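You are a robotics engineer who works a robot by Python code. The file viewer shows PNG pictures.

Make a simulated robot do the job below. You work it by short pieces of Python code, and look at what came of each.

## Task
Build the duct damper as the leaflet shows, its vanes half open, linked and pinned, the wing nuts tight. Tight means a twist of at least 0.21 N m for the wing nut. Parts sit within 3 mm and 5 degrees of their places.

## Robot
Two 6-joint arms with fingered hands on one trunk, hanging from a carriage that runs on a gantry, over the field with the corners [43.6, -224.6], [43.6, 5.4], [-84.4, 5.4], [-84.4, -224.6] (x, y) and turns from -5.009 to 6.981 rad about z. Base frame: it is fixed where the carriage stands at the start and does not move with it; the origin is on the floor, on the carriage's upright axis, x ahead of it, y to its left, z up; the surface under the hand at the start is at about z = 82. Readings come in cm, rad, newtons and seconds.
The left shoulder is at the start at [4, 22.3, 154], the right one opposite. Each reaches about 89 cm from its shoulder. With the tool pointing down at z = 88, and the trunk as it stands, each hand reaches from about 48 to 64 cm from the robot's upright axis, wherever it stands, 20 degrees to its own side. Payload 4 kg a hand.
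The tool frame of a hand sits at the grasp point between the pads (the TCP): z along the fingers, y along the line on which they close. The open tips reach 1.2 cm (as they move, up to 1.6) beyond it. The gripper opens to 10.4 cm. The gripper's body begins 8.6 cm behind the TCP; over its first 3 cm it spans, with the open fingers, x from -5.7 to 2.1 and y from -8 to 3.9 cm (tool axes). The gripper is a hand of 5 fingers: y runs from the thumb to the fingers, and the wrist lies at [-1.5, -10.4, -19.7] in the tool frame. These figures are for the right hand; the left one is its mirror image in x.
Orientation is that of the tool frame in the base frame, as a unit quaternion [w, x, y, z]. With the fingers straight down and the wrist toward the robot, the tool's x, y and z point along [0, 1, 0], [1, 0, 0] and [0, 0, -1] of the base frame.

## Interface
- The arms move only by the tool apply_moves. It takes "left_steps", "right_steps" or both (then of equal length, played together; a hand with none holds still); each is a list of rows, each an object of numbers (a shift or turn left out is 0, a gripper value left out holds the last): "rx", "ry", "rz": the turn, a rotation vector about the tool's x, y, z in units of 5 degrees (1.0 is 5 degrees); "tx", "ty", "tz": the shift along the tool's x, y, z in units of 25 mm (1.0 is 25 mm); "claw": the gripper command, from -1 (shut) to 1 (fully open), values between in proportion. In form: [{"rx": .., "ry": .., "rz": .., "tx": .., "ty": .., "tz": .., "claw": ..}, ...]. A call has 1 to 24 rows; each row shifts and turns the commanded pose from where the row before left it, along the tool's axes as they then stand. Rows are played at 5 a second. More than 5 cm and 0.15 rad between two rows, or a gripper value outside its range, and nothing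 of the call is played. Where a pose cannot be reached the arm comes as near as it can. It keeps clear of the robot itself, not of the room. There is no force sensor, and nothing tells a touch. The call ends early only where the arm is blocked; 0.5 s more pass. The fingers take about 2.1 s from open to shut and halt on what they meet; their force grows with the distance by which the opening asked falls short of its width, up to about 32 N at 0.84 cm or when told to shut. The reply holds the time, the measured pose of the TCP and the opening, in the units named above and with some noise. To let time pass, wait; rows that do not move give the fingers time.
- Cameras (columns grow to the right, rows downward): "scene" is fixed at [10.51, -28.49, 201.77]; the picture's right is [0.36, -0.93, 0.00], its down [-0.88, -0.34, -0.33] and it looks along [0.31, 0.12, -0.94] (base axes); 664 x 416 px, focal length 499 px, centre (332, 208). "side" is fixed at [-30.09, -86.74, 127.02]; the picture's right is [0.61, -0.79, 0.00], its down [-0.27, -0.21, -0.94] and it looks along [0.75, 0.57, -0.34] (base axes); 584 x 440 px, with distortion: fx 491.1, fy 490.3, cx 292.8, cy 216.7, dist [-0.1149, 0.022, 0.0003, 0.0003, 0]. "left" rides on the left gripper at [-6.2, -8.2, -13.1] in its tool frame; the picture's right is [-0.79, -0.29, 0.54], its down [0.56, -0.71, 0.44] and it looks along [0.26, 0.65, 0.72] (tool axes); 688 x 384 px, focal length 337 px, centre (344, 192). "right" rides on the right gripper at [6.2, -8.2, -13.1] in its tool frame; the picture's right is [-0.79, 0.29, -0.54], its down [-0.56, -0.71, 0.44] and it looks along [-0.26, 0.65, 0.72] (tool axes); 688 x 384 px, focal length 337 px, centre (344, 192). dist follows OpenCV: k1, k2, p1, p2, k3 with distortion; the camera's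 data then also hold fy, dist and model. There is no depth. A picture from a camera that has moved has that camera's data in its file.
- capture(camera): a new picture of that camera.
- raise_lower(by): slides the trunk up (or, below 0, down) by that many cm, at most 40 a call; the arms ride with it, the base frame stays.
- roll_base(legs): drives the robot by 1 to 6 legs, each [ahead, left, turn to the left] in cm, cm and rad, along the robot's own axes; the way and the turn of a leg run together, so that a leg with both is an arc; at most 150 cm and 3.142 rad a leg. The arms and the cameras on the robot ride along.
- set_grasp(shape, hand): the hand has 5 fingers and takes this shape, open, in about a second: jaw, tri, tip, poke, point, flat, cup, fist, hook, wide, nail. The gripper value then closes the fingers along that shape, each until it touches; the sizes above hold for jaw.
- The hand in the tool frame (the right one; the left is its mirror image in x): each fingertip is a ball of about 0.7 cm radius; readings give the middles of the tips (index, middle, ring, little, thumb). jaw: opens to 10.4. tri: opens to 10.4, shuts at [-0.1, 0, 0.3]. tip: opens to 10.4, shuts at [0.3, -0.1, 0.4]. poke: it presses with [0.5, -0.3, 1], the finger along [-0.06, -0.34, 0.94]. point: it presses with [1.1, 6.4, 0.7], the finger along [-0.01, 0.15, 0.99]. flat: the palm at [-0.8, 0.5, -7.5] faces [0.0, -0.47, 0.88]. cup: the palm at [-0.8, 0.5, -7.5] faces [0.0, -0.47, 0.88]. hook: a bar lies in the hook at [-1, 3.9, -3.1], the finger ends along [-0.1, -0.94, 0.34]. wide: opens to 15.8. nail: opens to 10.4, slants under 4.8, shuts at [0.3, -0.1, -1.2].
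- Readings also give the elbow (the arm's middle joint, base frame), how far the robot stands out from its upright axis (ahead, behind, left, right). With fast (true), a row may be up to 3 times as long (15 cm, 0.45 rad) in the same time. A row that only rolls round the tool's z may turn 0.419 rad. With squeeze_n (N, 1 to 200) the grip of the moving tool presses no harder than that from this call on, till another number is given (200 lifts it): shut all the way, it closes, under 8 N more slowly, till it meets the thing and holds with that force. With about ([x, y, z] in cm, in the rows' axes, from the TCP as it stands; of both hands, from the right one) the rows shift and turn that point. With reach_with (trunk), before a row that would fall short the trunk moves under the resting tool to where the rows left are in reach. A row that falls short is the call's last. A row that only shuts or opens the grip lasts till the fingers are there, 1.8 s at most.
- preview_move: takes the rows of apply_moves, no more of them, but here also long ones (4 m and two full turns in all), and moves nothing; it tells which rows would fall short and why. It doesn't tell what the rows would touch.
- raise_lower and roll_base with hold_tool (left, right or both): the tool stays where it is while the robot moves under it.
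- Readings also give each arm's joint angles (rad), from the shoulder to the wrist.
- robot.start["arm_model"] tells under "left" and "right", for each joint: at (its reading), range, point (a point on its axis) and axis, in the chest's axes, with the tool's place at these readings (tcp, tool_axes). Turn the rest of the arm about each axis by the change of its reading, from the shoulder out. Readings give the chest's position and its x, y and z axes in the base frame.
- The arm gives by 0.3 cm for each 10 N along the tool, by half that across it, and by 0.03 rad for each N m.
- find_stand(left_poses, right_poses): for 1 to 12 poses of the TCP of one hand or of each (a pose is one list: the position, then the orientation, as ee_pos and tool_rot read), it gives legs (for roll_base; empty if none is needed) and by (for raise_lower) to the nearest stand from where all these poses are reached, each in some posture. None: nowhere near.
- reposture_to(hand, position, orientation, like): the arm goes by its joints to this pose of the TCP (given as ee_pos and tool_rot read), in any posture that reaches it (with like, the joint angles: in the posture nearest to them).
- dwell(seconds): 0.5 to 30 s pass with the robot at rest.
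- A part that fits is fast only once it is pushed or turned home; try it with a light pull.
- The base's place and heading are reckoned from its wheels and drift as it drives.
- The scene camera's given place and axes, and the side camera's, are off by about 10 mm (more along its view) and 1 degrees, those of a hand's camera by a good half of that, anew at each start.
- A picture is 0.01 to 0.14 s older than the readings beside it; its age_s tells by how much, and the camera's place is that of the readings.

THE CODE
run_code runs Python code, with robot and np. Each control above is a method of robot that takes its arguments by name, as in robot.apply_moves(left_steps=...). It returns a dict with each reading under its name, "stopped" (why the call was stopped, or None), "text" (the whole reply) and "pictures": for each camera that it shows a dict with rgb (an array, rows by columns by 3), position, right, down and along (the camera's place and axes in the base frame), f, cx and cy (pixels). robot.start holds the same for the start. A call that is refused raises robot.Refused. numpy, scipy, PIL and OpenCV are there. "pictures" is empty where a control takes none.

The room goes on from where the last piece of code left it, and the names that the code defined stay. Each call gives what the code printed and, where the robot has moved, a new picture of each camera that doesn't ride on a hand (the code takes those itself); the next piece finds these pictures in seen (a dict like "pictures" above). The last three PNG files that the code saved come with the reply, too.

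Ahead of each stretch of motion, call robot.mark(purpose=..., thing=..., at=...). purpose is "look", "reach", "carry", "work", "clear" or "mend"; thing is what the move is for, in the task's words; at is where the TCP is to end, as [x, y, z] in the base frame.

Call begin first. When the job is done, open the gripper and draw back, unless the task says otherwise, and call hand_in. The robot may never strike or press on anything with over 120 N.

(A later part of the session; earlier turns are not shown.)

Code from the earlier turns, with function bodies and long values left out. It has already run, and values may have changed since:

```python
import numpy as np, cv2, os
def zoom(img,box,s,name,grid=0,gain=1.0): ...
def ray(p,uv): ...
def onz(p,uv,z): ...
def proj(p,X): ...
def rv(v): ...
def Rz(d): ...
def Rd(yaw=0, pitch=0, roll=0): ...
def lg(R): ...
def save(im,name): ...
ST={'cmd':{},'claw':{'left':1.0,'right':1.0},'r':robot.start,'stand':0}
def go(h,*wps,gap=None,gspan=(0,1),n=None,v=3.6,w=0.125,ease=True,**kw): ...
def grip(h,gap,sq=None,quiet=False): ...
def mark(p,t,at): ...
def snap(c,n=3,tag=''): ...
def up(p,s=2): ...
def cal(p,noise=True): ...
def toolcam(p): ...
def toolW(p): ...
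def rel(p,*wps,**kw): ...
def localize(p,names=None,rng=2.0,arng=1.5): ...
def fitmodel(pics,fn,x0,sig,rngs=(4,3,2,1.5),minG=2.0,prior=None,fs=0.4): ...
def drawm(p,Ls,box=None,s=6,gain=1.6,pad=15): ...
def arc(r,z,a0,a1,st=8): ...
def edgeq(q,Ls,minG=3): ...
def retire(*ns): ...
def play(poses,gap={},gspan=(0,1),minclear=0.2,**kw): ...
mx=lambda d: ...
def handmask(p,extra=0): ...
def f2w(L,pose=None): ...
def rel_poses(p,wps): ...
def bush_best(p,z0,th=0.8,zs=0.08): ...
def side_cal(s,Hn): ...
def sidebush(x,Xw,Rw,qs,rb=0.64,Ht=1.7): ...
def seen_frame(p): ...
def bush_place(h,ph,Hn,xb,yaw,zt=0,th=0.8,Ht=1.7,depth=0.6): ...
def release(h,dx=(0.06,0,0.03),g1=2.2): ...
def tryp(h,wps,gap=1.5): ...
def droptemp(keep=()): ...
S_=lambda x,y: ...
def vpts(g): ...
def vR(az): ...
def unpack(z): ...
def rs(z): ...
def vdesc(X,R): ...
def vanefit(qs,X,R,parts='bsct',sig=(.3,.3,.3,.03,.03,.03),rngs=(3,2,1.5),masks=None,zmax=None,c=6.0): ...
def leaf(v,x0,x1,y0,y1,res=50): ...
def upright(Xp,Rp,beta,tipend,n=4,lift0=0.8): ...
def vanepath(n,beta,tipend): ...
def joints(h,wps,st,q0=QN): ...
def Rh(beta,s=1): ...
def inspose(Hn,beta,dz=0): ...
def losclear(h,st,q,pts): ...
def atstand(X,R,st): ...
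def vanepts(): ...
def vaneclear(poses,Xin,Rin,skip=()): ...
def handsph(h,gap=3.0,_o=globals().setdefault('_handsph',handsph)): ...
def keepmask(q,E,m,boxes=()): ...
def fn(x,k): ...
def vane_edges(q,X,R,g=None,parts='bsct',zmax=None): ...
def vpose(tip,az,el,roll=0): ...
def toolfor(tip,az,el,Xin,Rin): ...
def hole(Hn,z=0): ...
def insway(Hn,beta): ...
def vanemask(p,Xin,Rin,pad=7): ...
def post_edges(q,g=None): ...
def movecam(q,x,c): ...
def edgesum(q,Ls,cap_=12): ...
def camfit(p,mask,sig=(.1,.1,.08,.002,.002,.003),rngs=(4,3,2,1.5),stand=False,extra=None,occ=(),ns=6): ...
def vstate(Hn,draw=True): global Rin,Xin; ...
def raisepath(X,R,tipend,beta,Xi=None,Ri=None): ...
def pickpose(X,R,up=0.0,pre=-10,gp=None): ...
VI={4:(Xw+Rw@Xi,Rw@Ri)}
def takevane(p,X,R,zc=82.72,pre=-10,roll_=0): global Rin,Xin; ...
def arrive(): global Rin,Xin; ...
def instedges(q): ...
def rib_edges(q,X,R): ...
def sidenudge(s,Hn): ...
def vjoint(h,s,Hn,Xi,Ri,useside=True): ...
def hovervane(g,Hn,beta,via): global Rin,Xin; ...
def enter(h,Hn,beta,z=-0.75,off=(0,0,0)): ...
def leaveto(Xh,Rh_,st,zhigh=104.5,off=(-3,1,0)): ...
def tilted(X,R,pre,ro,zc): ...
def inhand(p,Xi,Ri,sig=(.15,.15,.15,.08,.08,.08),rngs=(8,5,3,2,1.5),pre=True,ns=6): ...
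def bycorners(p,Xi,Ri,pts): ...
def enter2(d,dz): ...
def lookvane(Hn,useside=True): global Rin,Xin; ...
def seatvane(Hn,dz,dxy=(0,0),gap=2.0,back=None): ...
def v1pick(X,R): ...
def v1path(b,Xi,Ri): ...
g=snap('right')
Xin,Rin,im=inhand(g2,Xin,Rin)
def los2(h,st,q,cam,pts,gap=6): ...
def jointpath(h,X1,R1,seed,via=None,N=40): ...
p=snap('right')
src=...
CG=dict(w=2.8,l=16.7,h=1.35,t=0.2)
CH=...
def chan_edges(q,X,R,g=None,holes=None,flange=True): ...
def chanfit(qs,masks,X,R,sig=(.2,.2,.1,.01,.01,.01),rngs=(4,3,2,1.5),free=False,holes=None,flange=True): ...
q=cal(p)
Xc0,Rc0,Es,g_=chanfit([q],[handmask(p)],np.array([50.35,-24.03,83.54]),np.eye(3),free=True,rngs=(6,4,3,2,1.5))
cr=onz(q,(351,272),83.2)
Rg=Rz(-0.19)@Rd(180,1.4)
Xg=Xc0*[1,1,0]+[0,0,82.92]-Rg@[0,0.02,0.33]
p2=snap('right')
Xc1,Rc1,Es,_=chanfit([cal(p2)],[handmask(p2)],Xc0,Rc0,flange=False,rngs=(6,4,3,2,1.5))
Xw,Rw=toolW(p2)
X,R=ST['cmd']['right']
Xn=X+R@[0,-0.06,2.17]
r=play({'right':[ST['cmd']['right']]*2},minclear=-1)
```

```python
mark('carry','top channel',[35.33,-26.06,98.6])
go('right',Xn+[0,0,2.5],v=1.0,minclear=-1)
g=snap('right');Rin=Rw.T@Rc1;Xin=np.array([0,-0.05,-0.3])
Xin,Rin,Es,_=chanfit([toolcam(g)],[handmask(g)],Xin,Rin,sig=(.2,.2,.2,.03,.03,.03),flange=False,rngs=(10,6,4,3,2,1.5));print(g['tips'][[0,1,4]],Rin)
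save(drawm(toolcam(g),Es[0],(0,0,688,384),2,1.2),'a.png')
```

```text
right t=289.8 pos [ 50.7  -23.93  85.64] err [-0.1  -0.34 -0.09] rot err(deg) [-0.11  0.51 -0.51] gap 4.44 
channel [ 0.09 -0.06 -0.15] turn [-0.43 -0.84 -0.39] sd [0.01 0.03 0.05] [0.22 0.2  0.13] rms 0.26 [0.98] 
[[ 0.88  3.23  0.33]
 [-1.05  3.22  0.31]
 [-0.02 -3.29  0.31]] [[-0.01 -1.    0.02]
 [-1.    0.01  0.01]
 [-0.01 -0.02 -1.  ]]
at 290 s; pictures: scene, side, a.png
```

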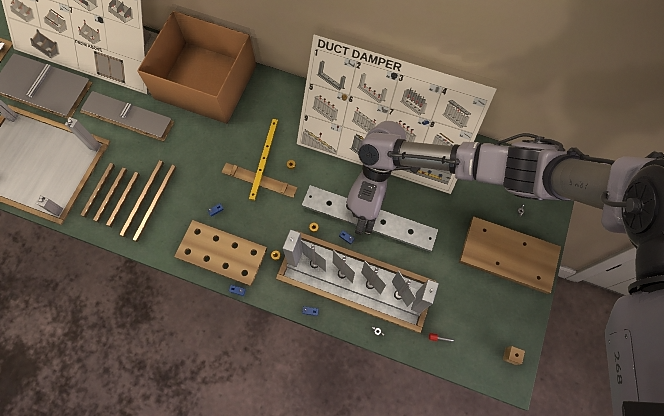

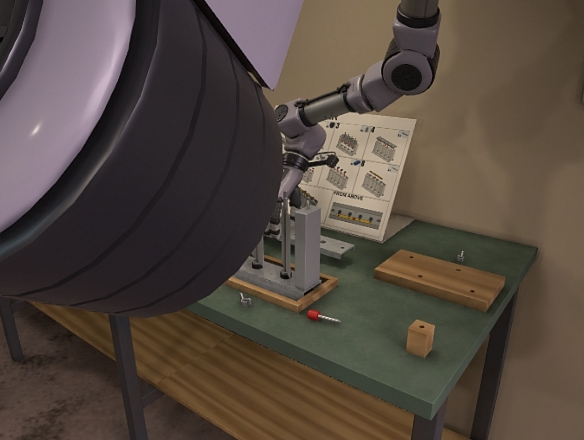

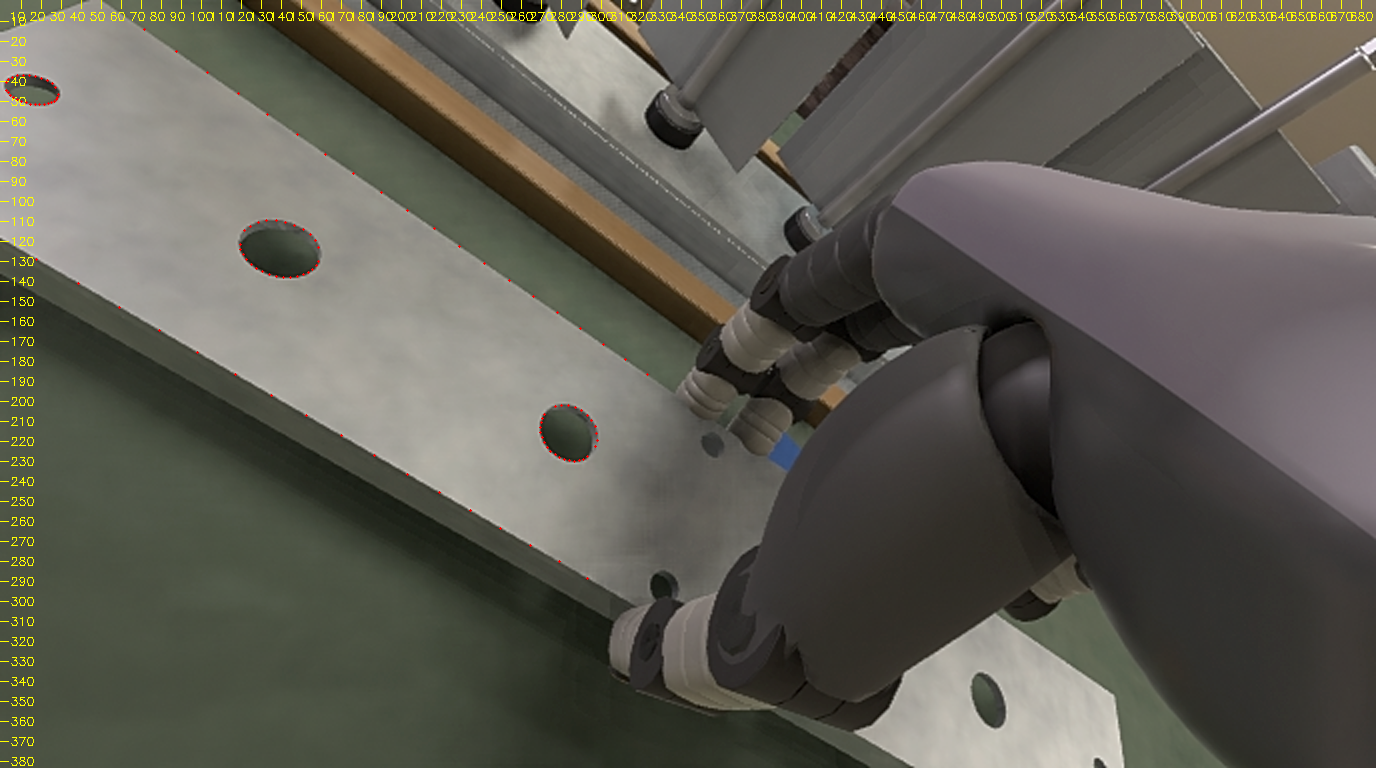

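```python
retire('T1','T2','T3','T4','Ts1','Ts2','Tpf','Tpb')
def chmask(p):
    m=np.zeros((384,688),np.uint8);cv2.fillPoly(m,[np.array([(334,198),(345,165),(378,122),(440,90),(470,70),(688,95),(688,384),(570,384),(566,340),(500,296),(452,340),(440,372),(360,362),(312,352),(298,310),(330,294),(358,290),(380,232),(362,226)])],1);return m>0
Xin,Rin,Es,_=chanfit([toolcam(g)],[chmask(g)],Xin,Rin,sig=(.1,.1,.1,.02,.02,.02),flange=False,rngs=(4,3,2,1.5));print(Rin)
def toolforC(Xc,Rc=np.eye(3)):
    Rt=Rc@Rin.T;return np.array(Xc,float)-Rt@Xin,Rt
F0=f2w([0,0,0])*[1,1,0]
w=[toolforC([49.5,-24.3,97]),toolforC([46.5,-24.7,103.5]),toolforC([42,-25.3,104.4]),toolforC(F0+[1,0,104.3]),toolforC(F0+[0,0,103.3]),toolforC(F0+[0,0,102.0])]
rel(g,*w,v=3.0,minclear=0.0)
h=snap('right');sc=snap('scene',4)
Xin,Rin,Es,_=chanfit([toolcam(h)],[chmask(h)],Xin,Rin,sig=(.1,.1,.1,.02,.02,.02),flange=False,rngs=(6,4,3,2,1.5))
save(up(h,2),'a.png');save(zoom(sc['rgb'],(275,210,450,310),9,None,10,1.2),'b.png')
```

```text
channel [ 0.09 -0.06 -0.14] turn [0.04 0.01 0.02] sd [0.01 0.01 0.01] [0.14 0.04 0.03] rms 0.23 [0.97] 
[[-0.   -1.    0.02]
 [-1.    0.    0.01]
 [-0.01 -0.02 -1.  ]]
right t=293.5 pos [ 35.34 -25.55 101.98] err [-0.26 -0.12  0.19] rot err(deg) [ 0.01  0.71 -0.48] gap 4.41 
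channel [ 0.1  -0.09 -0.04] turn [-0.45 -1.12  0.43] sd [0.01 0.01 0.01] [0.15 0.04 0.04] rms 0.24 [0.98]
at 294 s; pictures: scene, side, a.png, b.png
```

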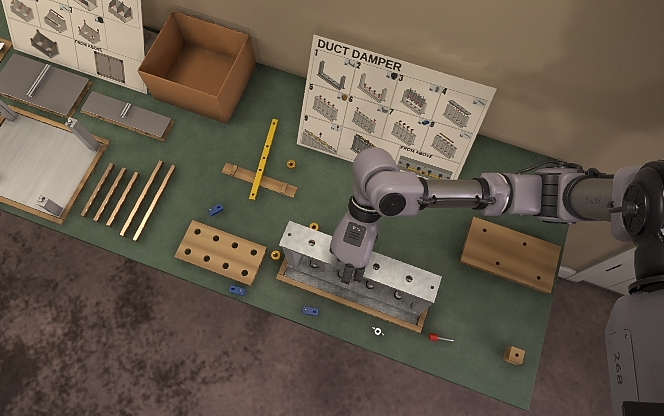

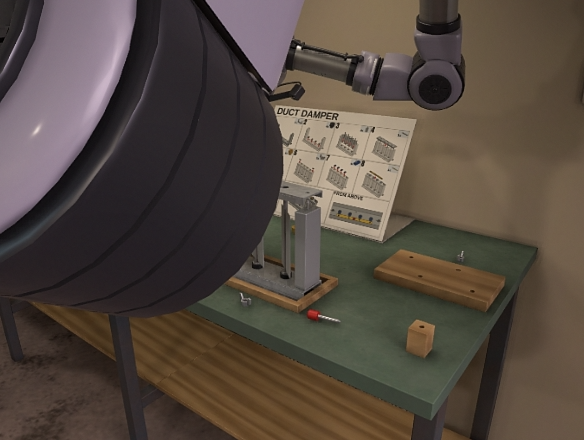

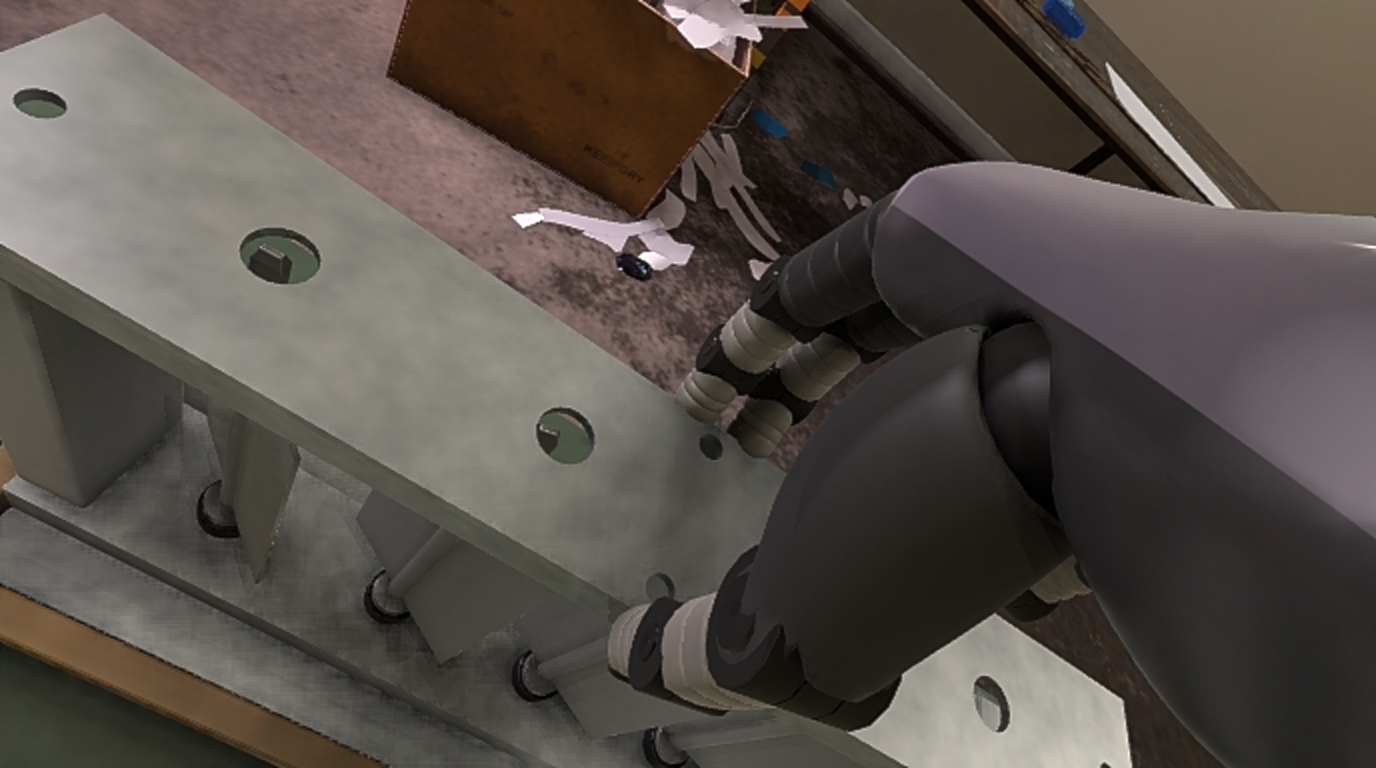

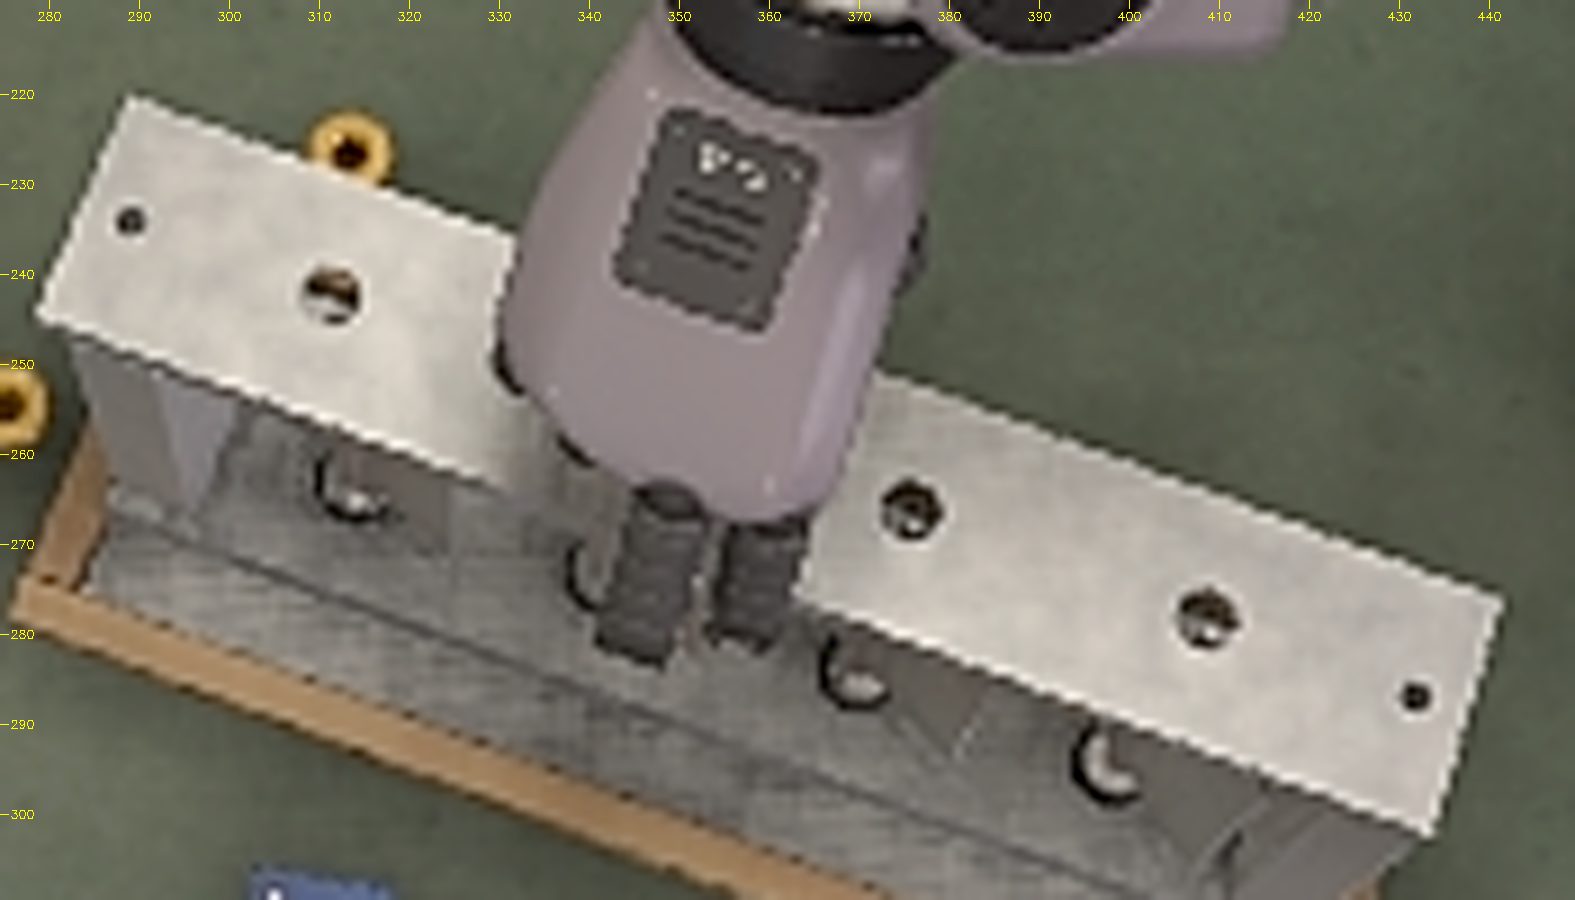

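```python
qsc=cal(sc);msc=np.zeros(sc['rgb'].shape[:2],np.uint8);cv2.fillPoly(msc,[np.array([(326,225),(345,200),(382,205),(376,250),(366,284),(335,287),(326,262)])],1)
def chanmask(p,X,R,pad=5):
    tc=toolcam(p);m=np.zeros((384,688),np.uint8);P_=np.array([[x,y,z] for x in(-2.8,2.8) for y in(-16.6,16.6) for z in(0,-1.4)])@R.T+X
    cv2.fillConvexPoly(m,cv2.convexHull(proj(tc,P_).astype(np.int32)),1);return cv2.dilate(m,np.ones((2*pad+1,2*pad+1),np.uint8))>0
def lowedges(q):
    E=[]
    for k in(1,2,3,4):
        H=hole(k);v=H-q['position'];a=np.degrees(np.arctan2(v[1],v[0]));E.append(arc(1.1,-0.8,a+110,a+250,10)+H)
    for k in VI: E+=vane_edges(q,*VI[k],parts='b')[:4]
    return E
im=camfit(h,chmask(h)|chanmask(h,Xin,Rin),sig=(.2,.2,.1,.002,.002,.004),ns=6,extra=lambda q:lowedges(q)[:4]);save(im,'a.png')
Xw,Rw=toolW(h);Xc,Rc=Xw+Rw@Xin,Rw@Rin;print('hand',Xc-F0,np.degrees(lg(Rc)))
Xs,Rs,Es,_=chanfit([qsc],[msc>0],Xc,Rc,sig=(.3,.3,.05,.003,.003,.01),flange=False,rngs=(3,2,1.5));print('scene',Xs-F0,np.degrees(lg(Rs)))
save(drawm(qsc,Es[0]+[arc(.3,0,0,350,30)+hole(k,16.05) for k in(1,3,4)],(275,210,450,310),9,1.2),'b.png')
tc=toolcam(h)
for k,uv in((4,(136.5,127.5)),(3,(274,215.5)),(1,(493,350))):
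    o,d=ray(cal(h),uv);print(k,onz(cal(h),uv,101.25)-hole(k,16.05))
```

```text
cam nudge [ 0.16  0.22 -0.  ] [ 0.04 -0.02  0.28] sd [0.06 0.06 0.05] [0.1  0.11 0.07] rms 0.30 q 0.61 [8.2 8.2 8.2 8.2 8.2]
hand [  0.17   0.21 101.9 ] [ 1.13  0.65 -0.03]
channel [ 35.52 -25.78 101.92] turn [ 0.01 -0.02 -0.03] sd [0.02 0.02 0.05] [0.17 0.17 0.07] rms 0.19 [0.97] 
scene [  0.19   0.28 101.92] [ 1.14  0.62 -0.06]
4 [-0.02 -0.04  0.  ]
3 [-0.03 -0.09  0.  ]
1 [-0.38  1.08  0.  ]
at 294 s; pictures: a.png, b.png
```

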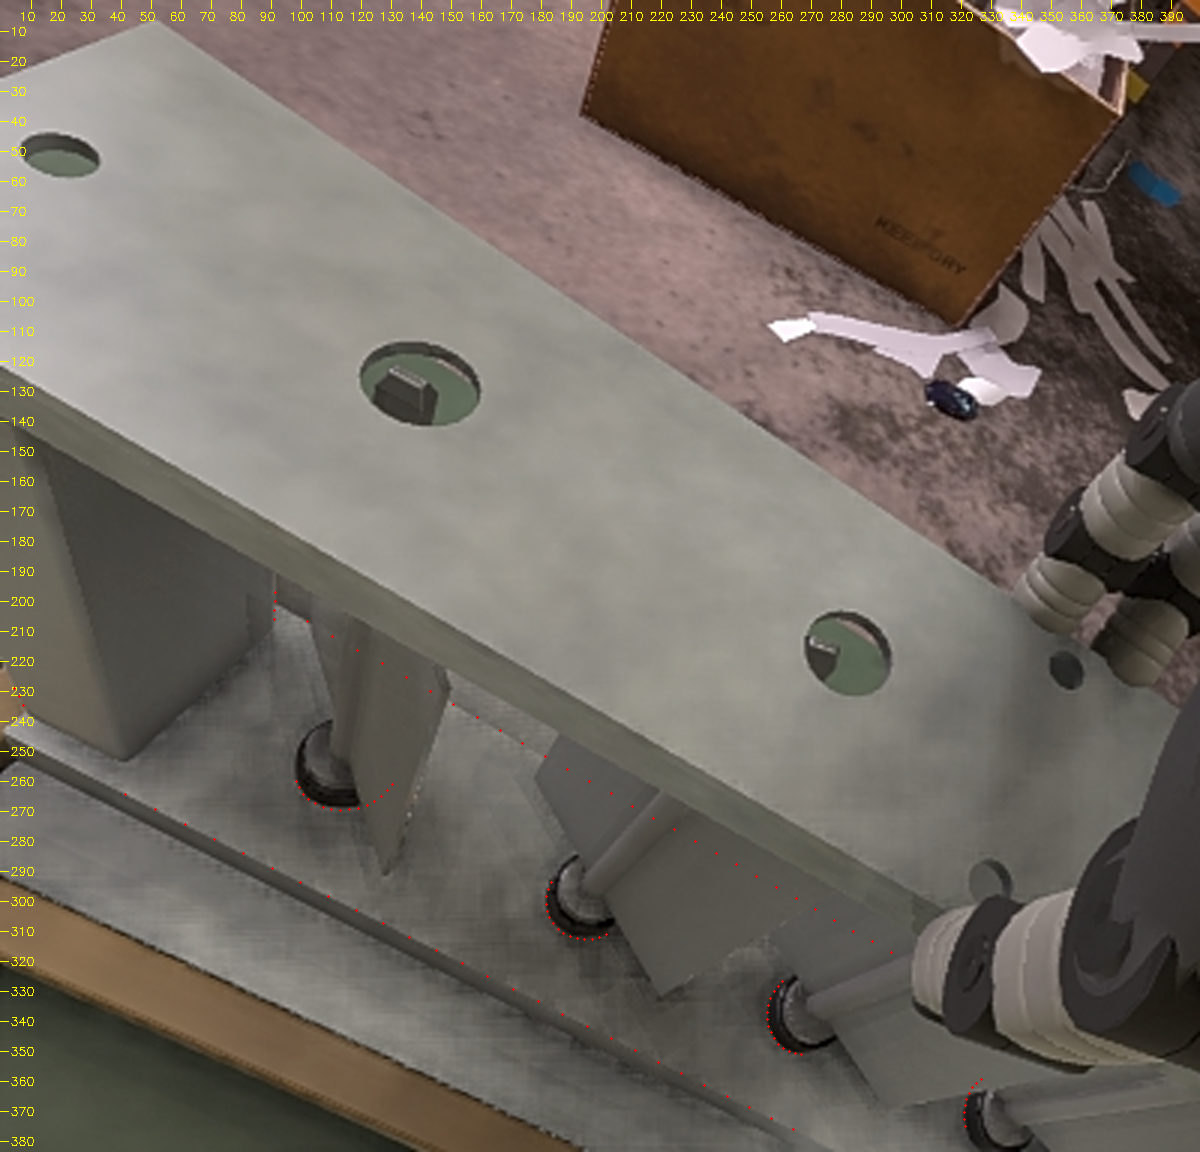

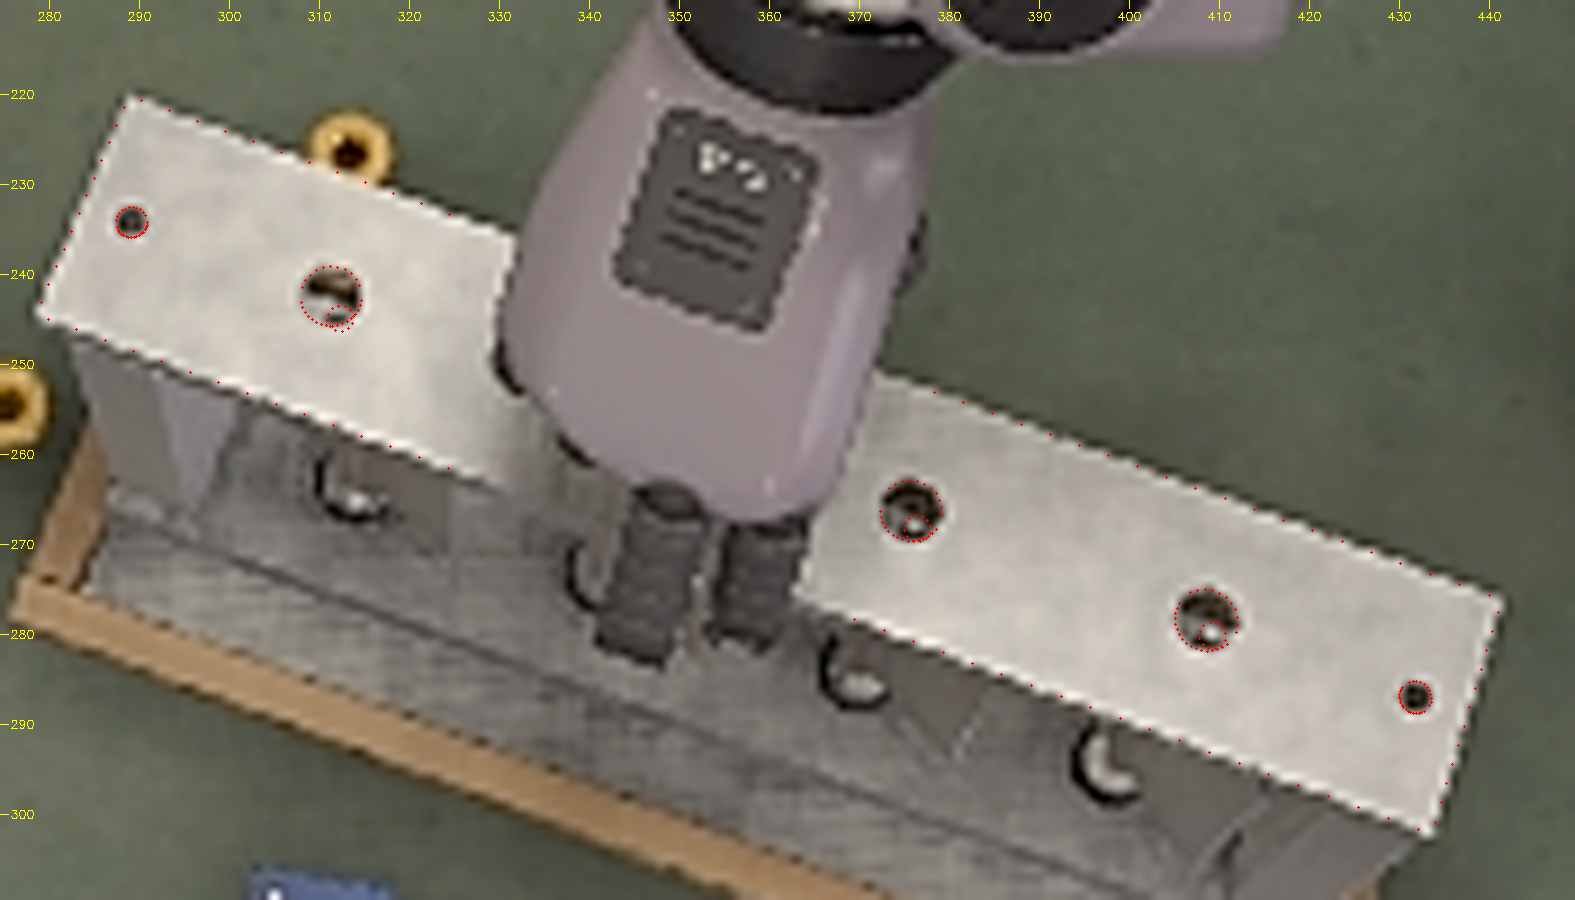

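```python
C0=F0+[-0.01,-0.04,0]
rel(h,toolforC(C0+[0,0,101.75]),toolforC(C0+[0,0,100.8]),v=0.5,n=4,minclear=-1,squeeze_n=30)
def lookchan(n=1):
    global Xin,Rin
    h=snap('right',n);sc=snap('scene',2);qsc=cal(sc)
    Xin,Rin,Es,_=chanfit([toolcam(h)],[chmask(h)],Xin,Rin,sig=(.1,.1,.1,.02,.02,.02),flange=False,rngs=(6,4,3,2,1.5))
    im=camfit(h,chmask(h)|chanmask(h,Xin,Rin),sig=(.2,.2,.1,.002,.002,.004),ns=4,extra=lambda q:lowedges(q)[:4]);save(im,'a.png')
    Xw,Rw=toolW(h);Xc,Rc=Xw+Rw@Xin,Rw@Rin;print('hand',Xc-F0,np.degrees(lg(Rc)))
    Xs,Rs,Es,_=chanfit([qsc],[msc>0],Xc,Rc,sig=(.3,.3,.05,.003,.003,.01),flange=False,rngs=(3,2,1.5),holes=['T1','T3','T4']);print('scene',Xs-F0,np.degrees(lg(Rs)))
    save(zoom(sc['rgb'],(275,210,450,310),9,None,10,1.0),'b.png');return h
h=lookchan()
```

```text
right t=294.8 pos [ 35.18 -25.86 100.85] err [-0.24 -0.18  0.16] rot err(deg) [ 0.33  0.54 -0.5 ] gap 4.25 
channel [ 0.09 -0.08 -0.03] turn [-0.15  0.14 -0.34] sd [0.01 0.01 0.01] [0.15 0.04 0.03] rms 0.25 [0.97] 
cam nudge [ 0.12  0.06 -0.09] [ 0.01 -0.04  0.29] sd [0.06 0.06 0.05] [0.1  0.11 0.07] rms 0.26 q 0.81 [10.1 10.  10.  10. ]
hand [ -0.1    0.02 100.8 ] [ 0.23 -0.    0.29]
channel [ 35.24 -25.96 100.82] turn [ 0.   -0.02 -0.03] sd [0.02 0.02 0.05] [0.17 0.17 0.09] rms 0.22 [0.88] 
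scene [ -0.09   0.1  100.82] [ 0.23 -0.03  0.26]
at 295 s; pictures: scene, side, a.png, b.png
```

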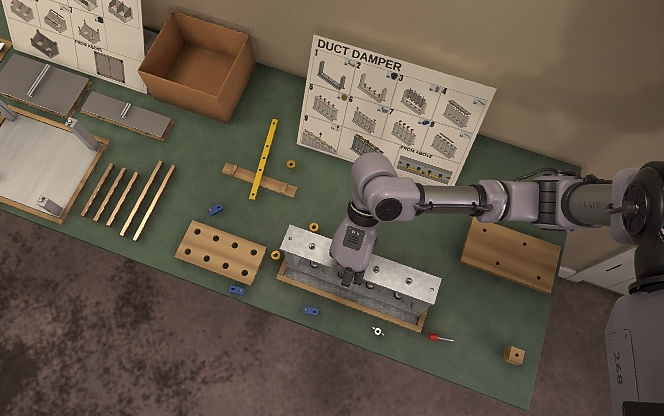

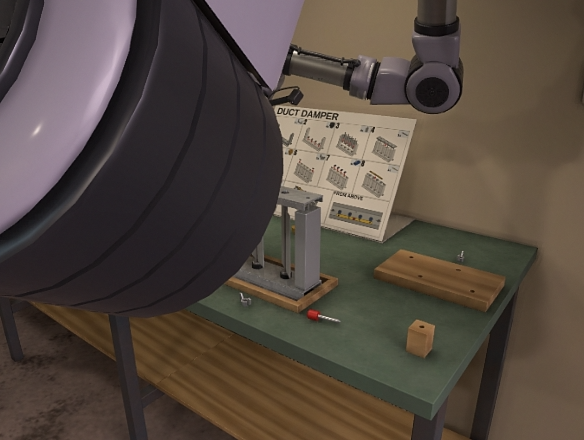

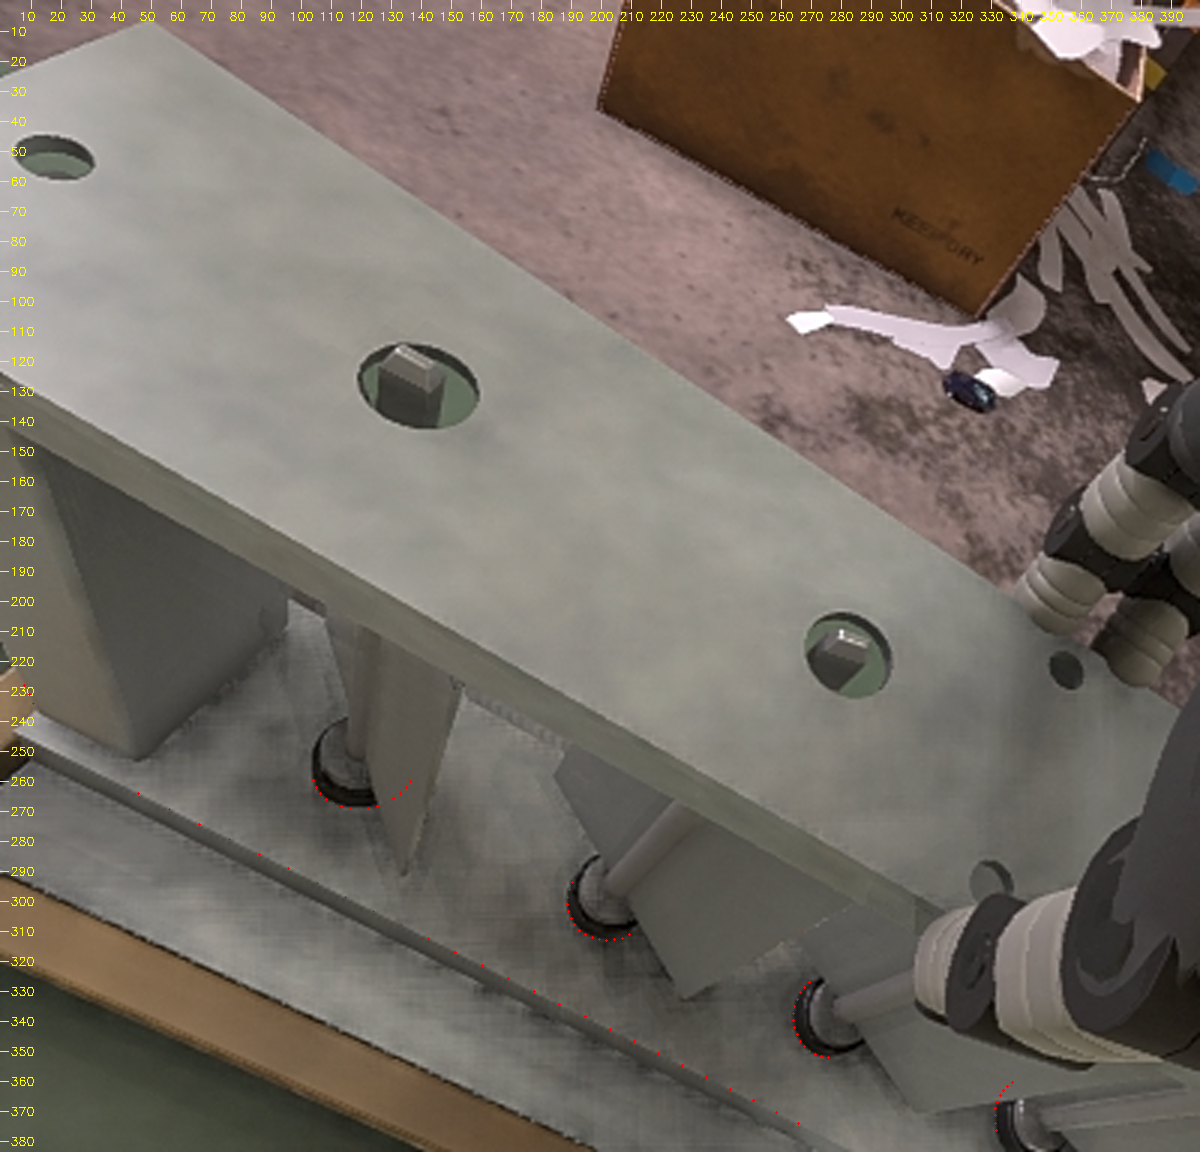

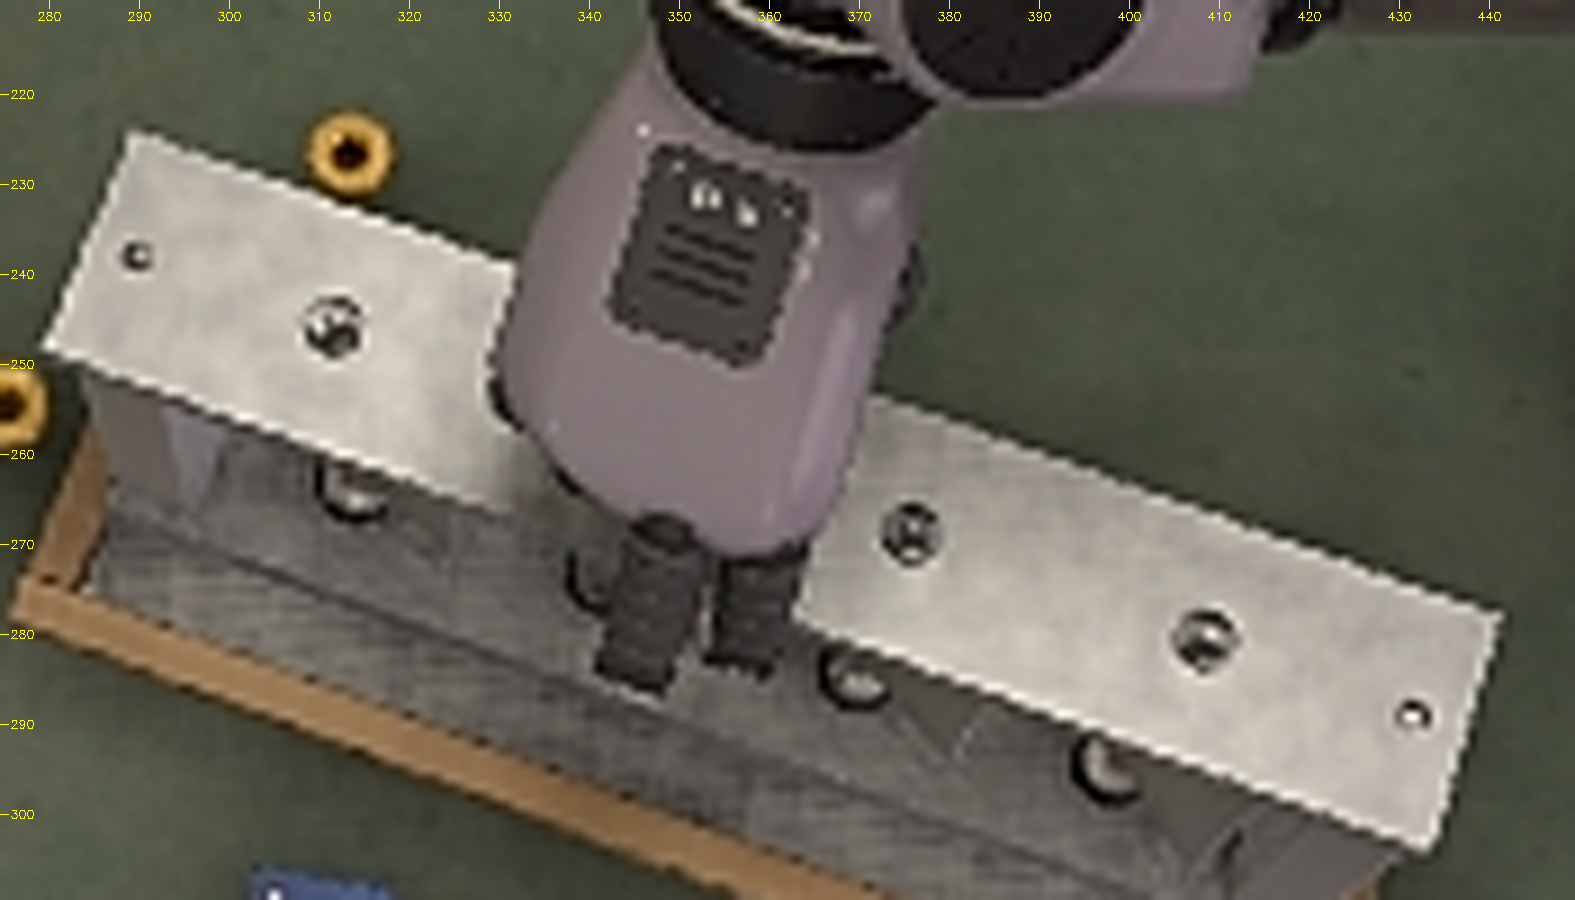

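```python
import inspect
h=lookchan()
print(Xin,np.degrees(lg(Rin)),ST['cmd']['right'][0],ST['r']['right_finger_gap'])
save(h['rgb'],'c.png')
```

```text
channel [ 0.09 -0.08 -0.03] turn [-0.01  0.   -0.  ] sd [0.01 0.01 0.01] [0.15 0.04 0.03] rms 0.25 [0.98] 
cam nudge [ 0.12  0.06 -0.1 ] [ 0.01 -0.04  0.29] sd [0.06 0.06 0.05] [0.1  0.11 0.07] rms 0.26 q 0.80 [10.1 10.1 10.1 10.1]
hand [ -0.1    0.03 100.79] [0.24 0.   0.29]
channel [ 35.24 -25.96 100.81] turn [ 0.   -0.02 -0.03] sd [0.02 0.02 0.05] [0.17 0.17 0.09] rms 0.22 [0.88] 
scene [ -0.09   0.1  100.81] [ 0.24 -0.02  0.26]
[ 0.09 -0.08 -0.03] [-126.08  126.48   -2.27] [ 35.42 -25.68 100.69] 4.25
at 295 s; pictures: a.png, b.png, c.png
```

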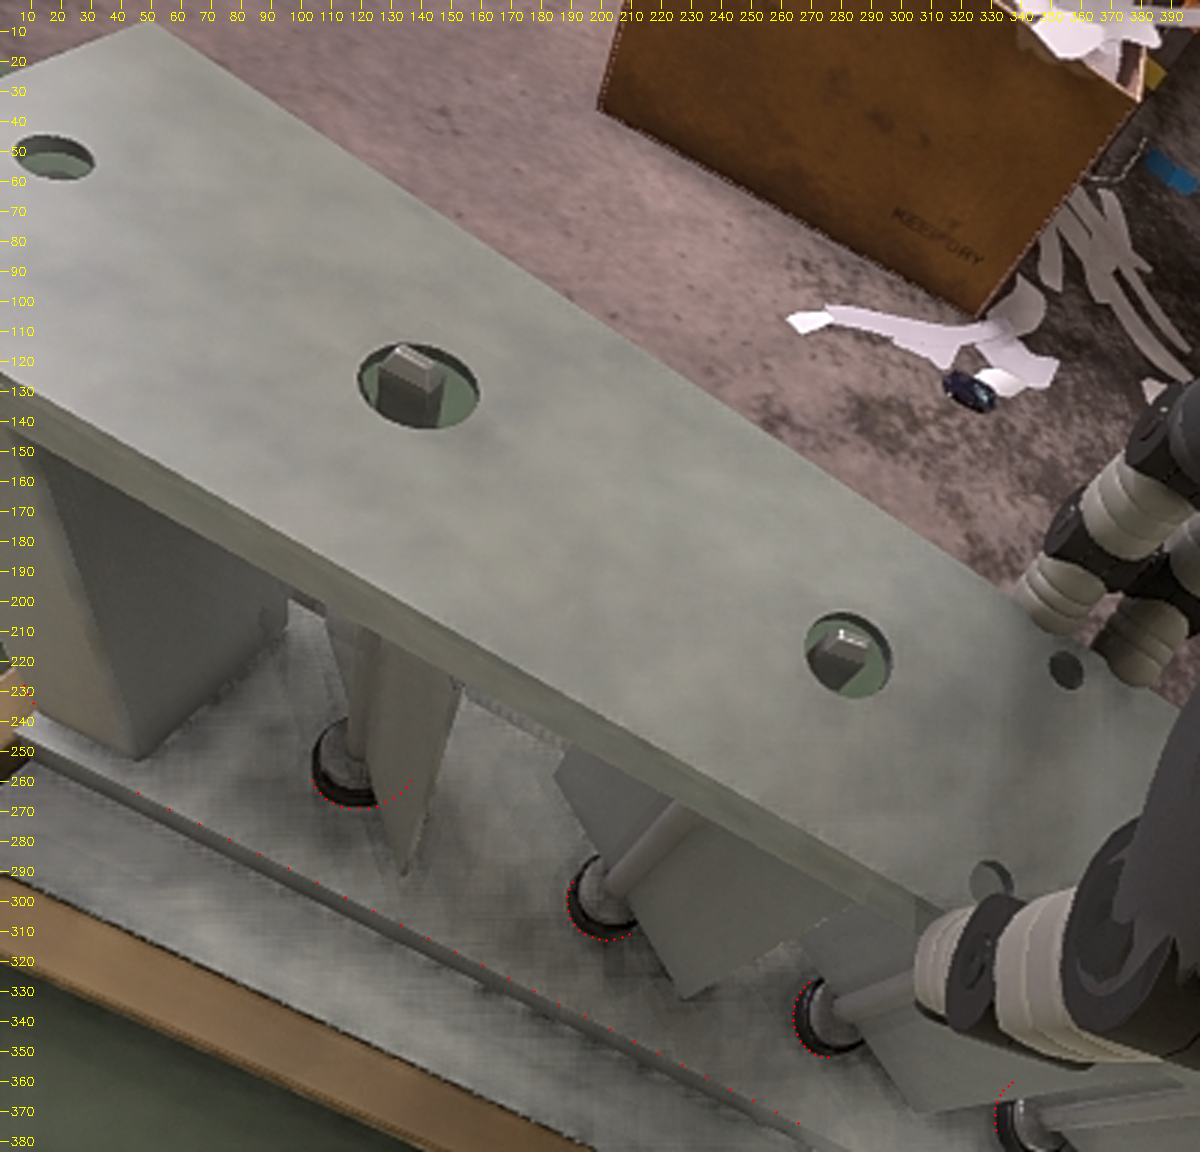

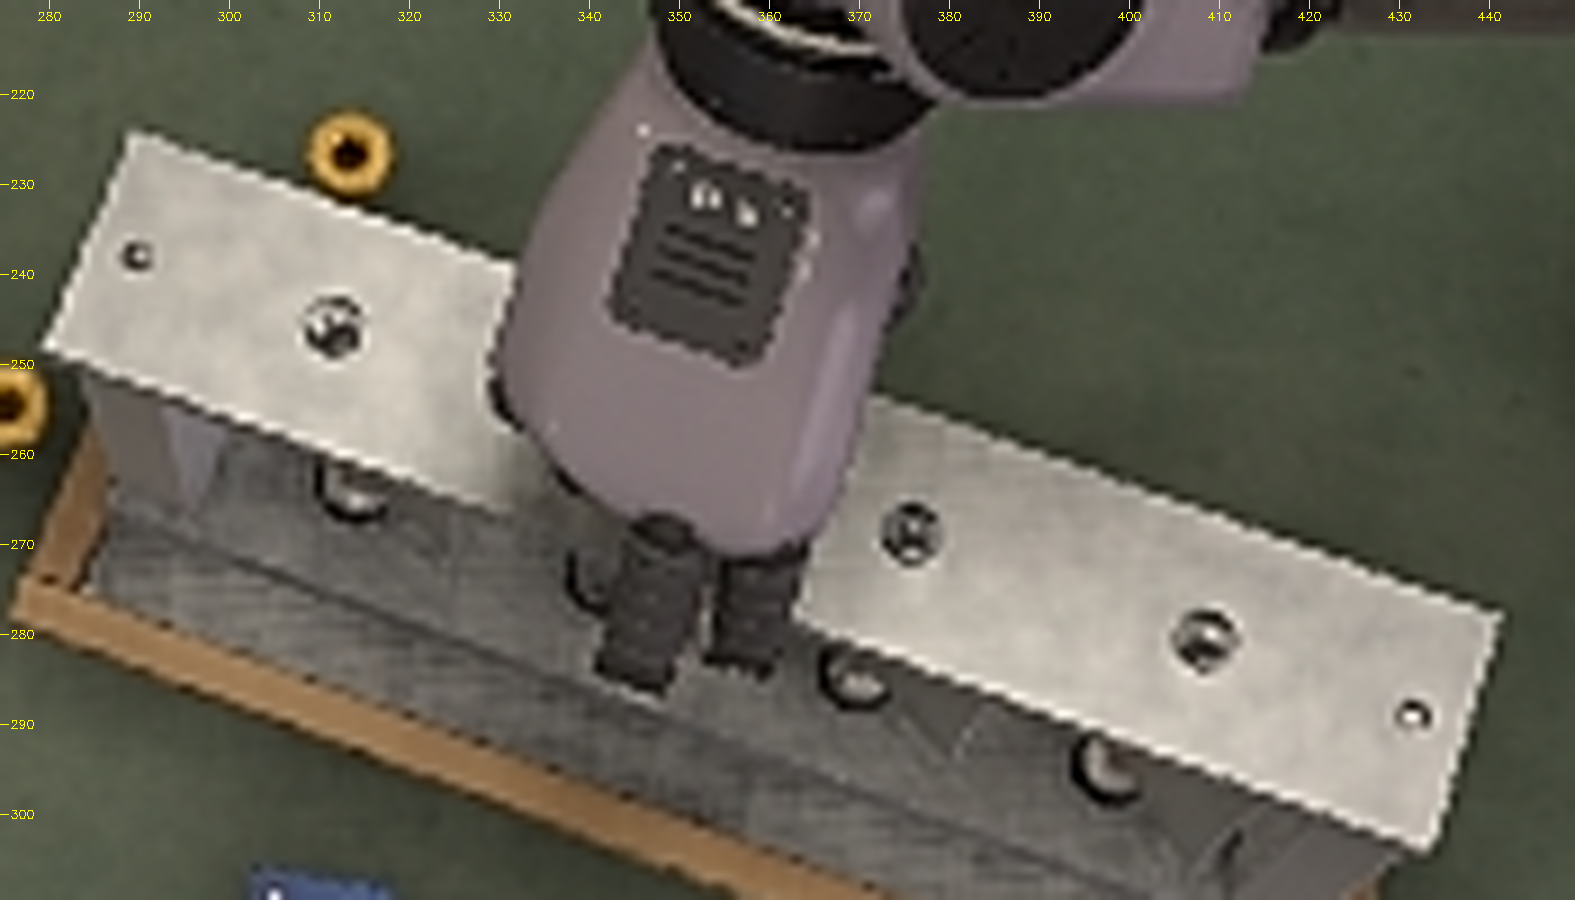

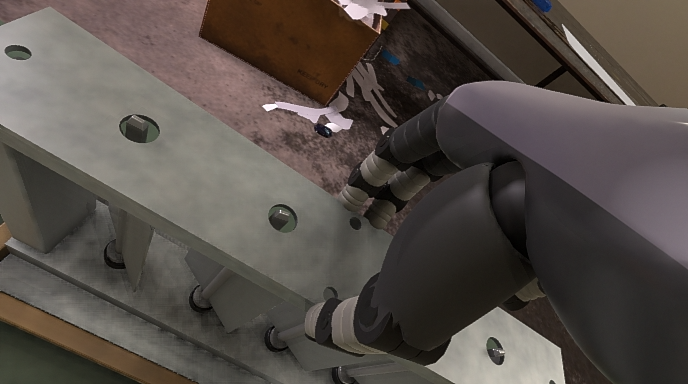

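```python
Xt,Rt=toolforC(F0+[0,-0.03,100.7])
mark('carry','top channel',toolforC(F0+[0,-0.03,98.86])[0])
rel(h,(Xt,Rt),(Xt+[0,0,-0.15],Rt),(Xt+[0,0,-0.6],Rt),n=5,minclear=-1)
h=lookchan()
```

```text
right t=295.9 pos [ 35.31 -25.83 100.1 ] err [-0.21 -0.1   0.1 ] rot err(deg) [ 0.08  0.38 -0.21] gap 4.25 
channel [ 0.09 -0.08 -0.03] turn [-0.03  0.42  0.14] sd [0.01 0.01 0.01] [0.15 0.04 0.03] rms 0.26 [0.87] 
cam nudge [ 0.12  0.19 -0.01] [ 0.05 -0.03  0.44] sd [0.06 0.06 0.05] [0.1  0.11 0.06] rms 0.25 q 0.82 [10. 10. 10. 10.]
hand [ -0.05   0.04 100.17] [-0.66 -0.14  0.17]
channel [ 35.3  -25.95 100.19] turn [ 0.   -0.03 -0.02] sd [0.02 0.02 0.05] [0.17 0.17 0.09] rms 0.20 [0.83] 
scene [ -0.02   0.11 100.19] [-0.66 -0.16  0.15]
at 296 s; pictures: scene, side, a.png, b.png
```

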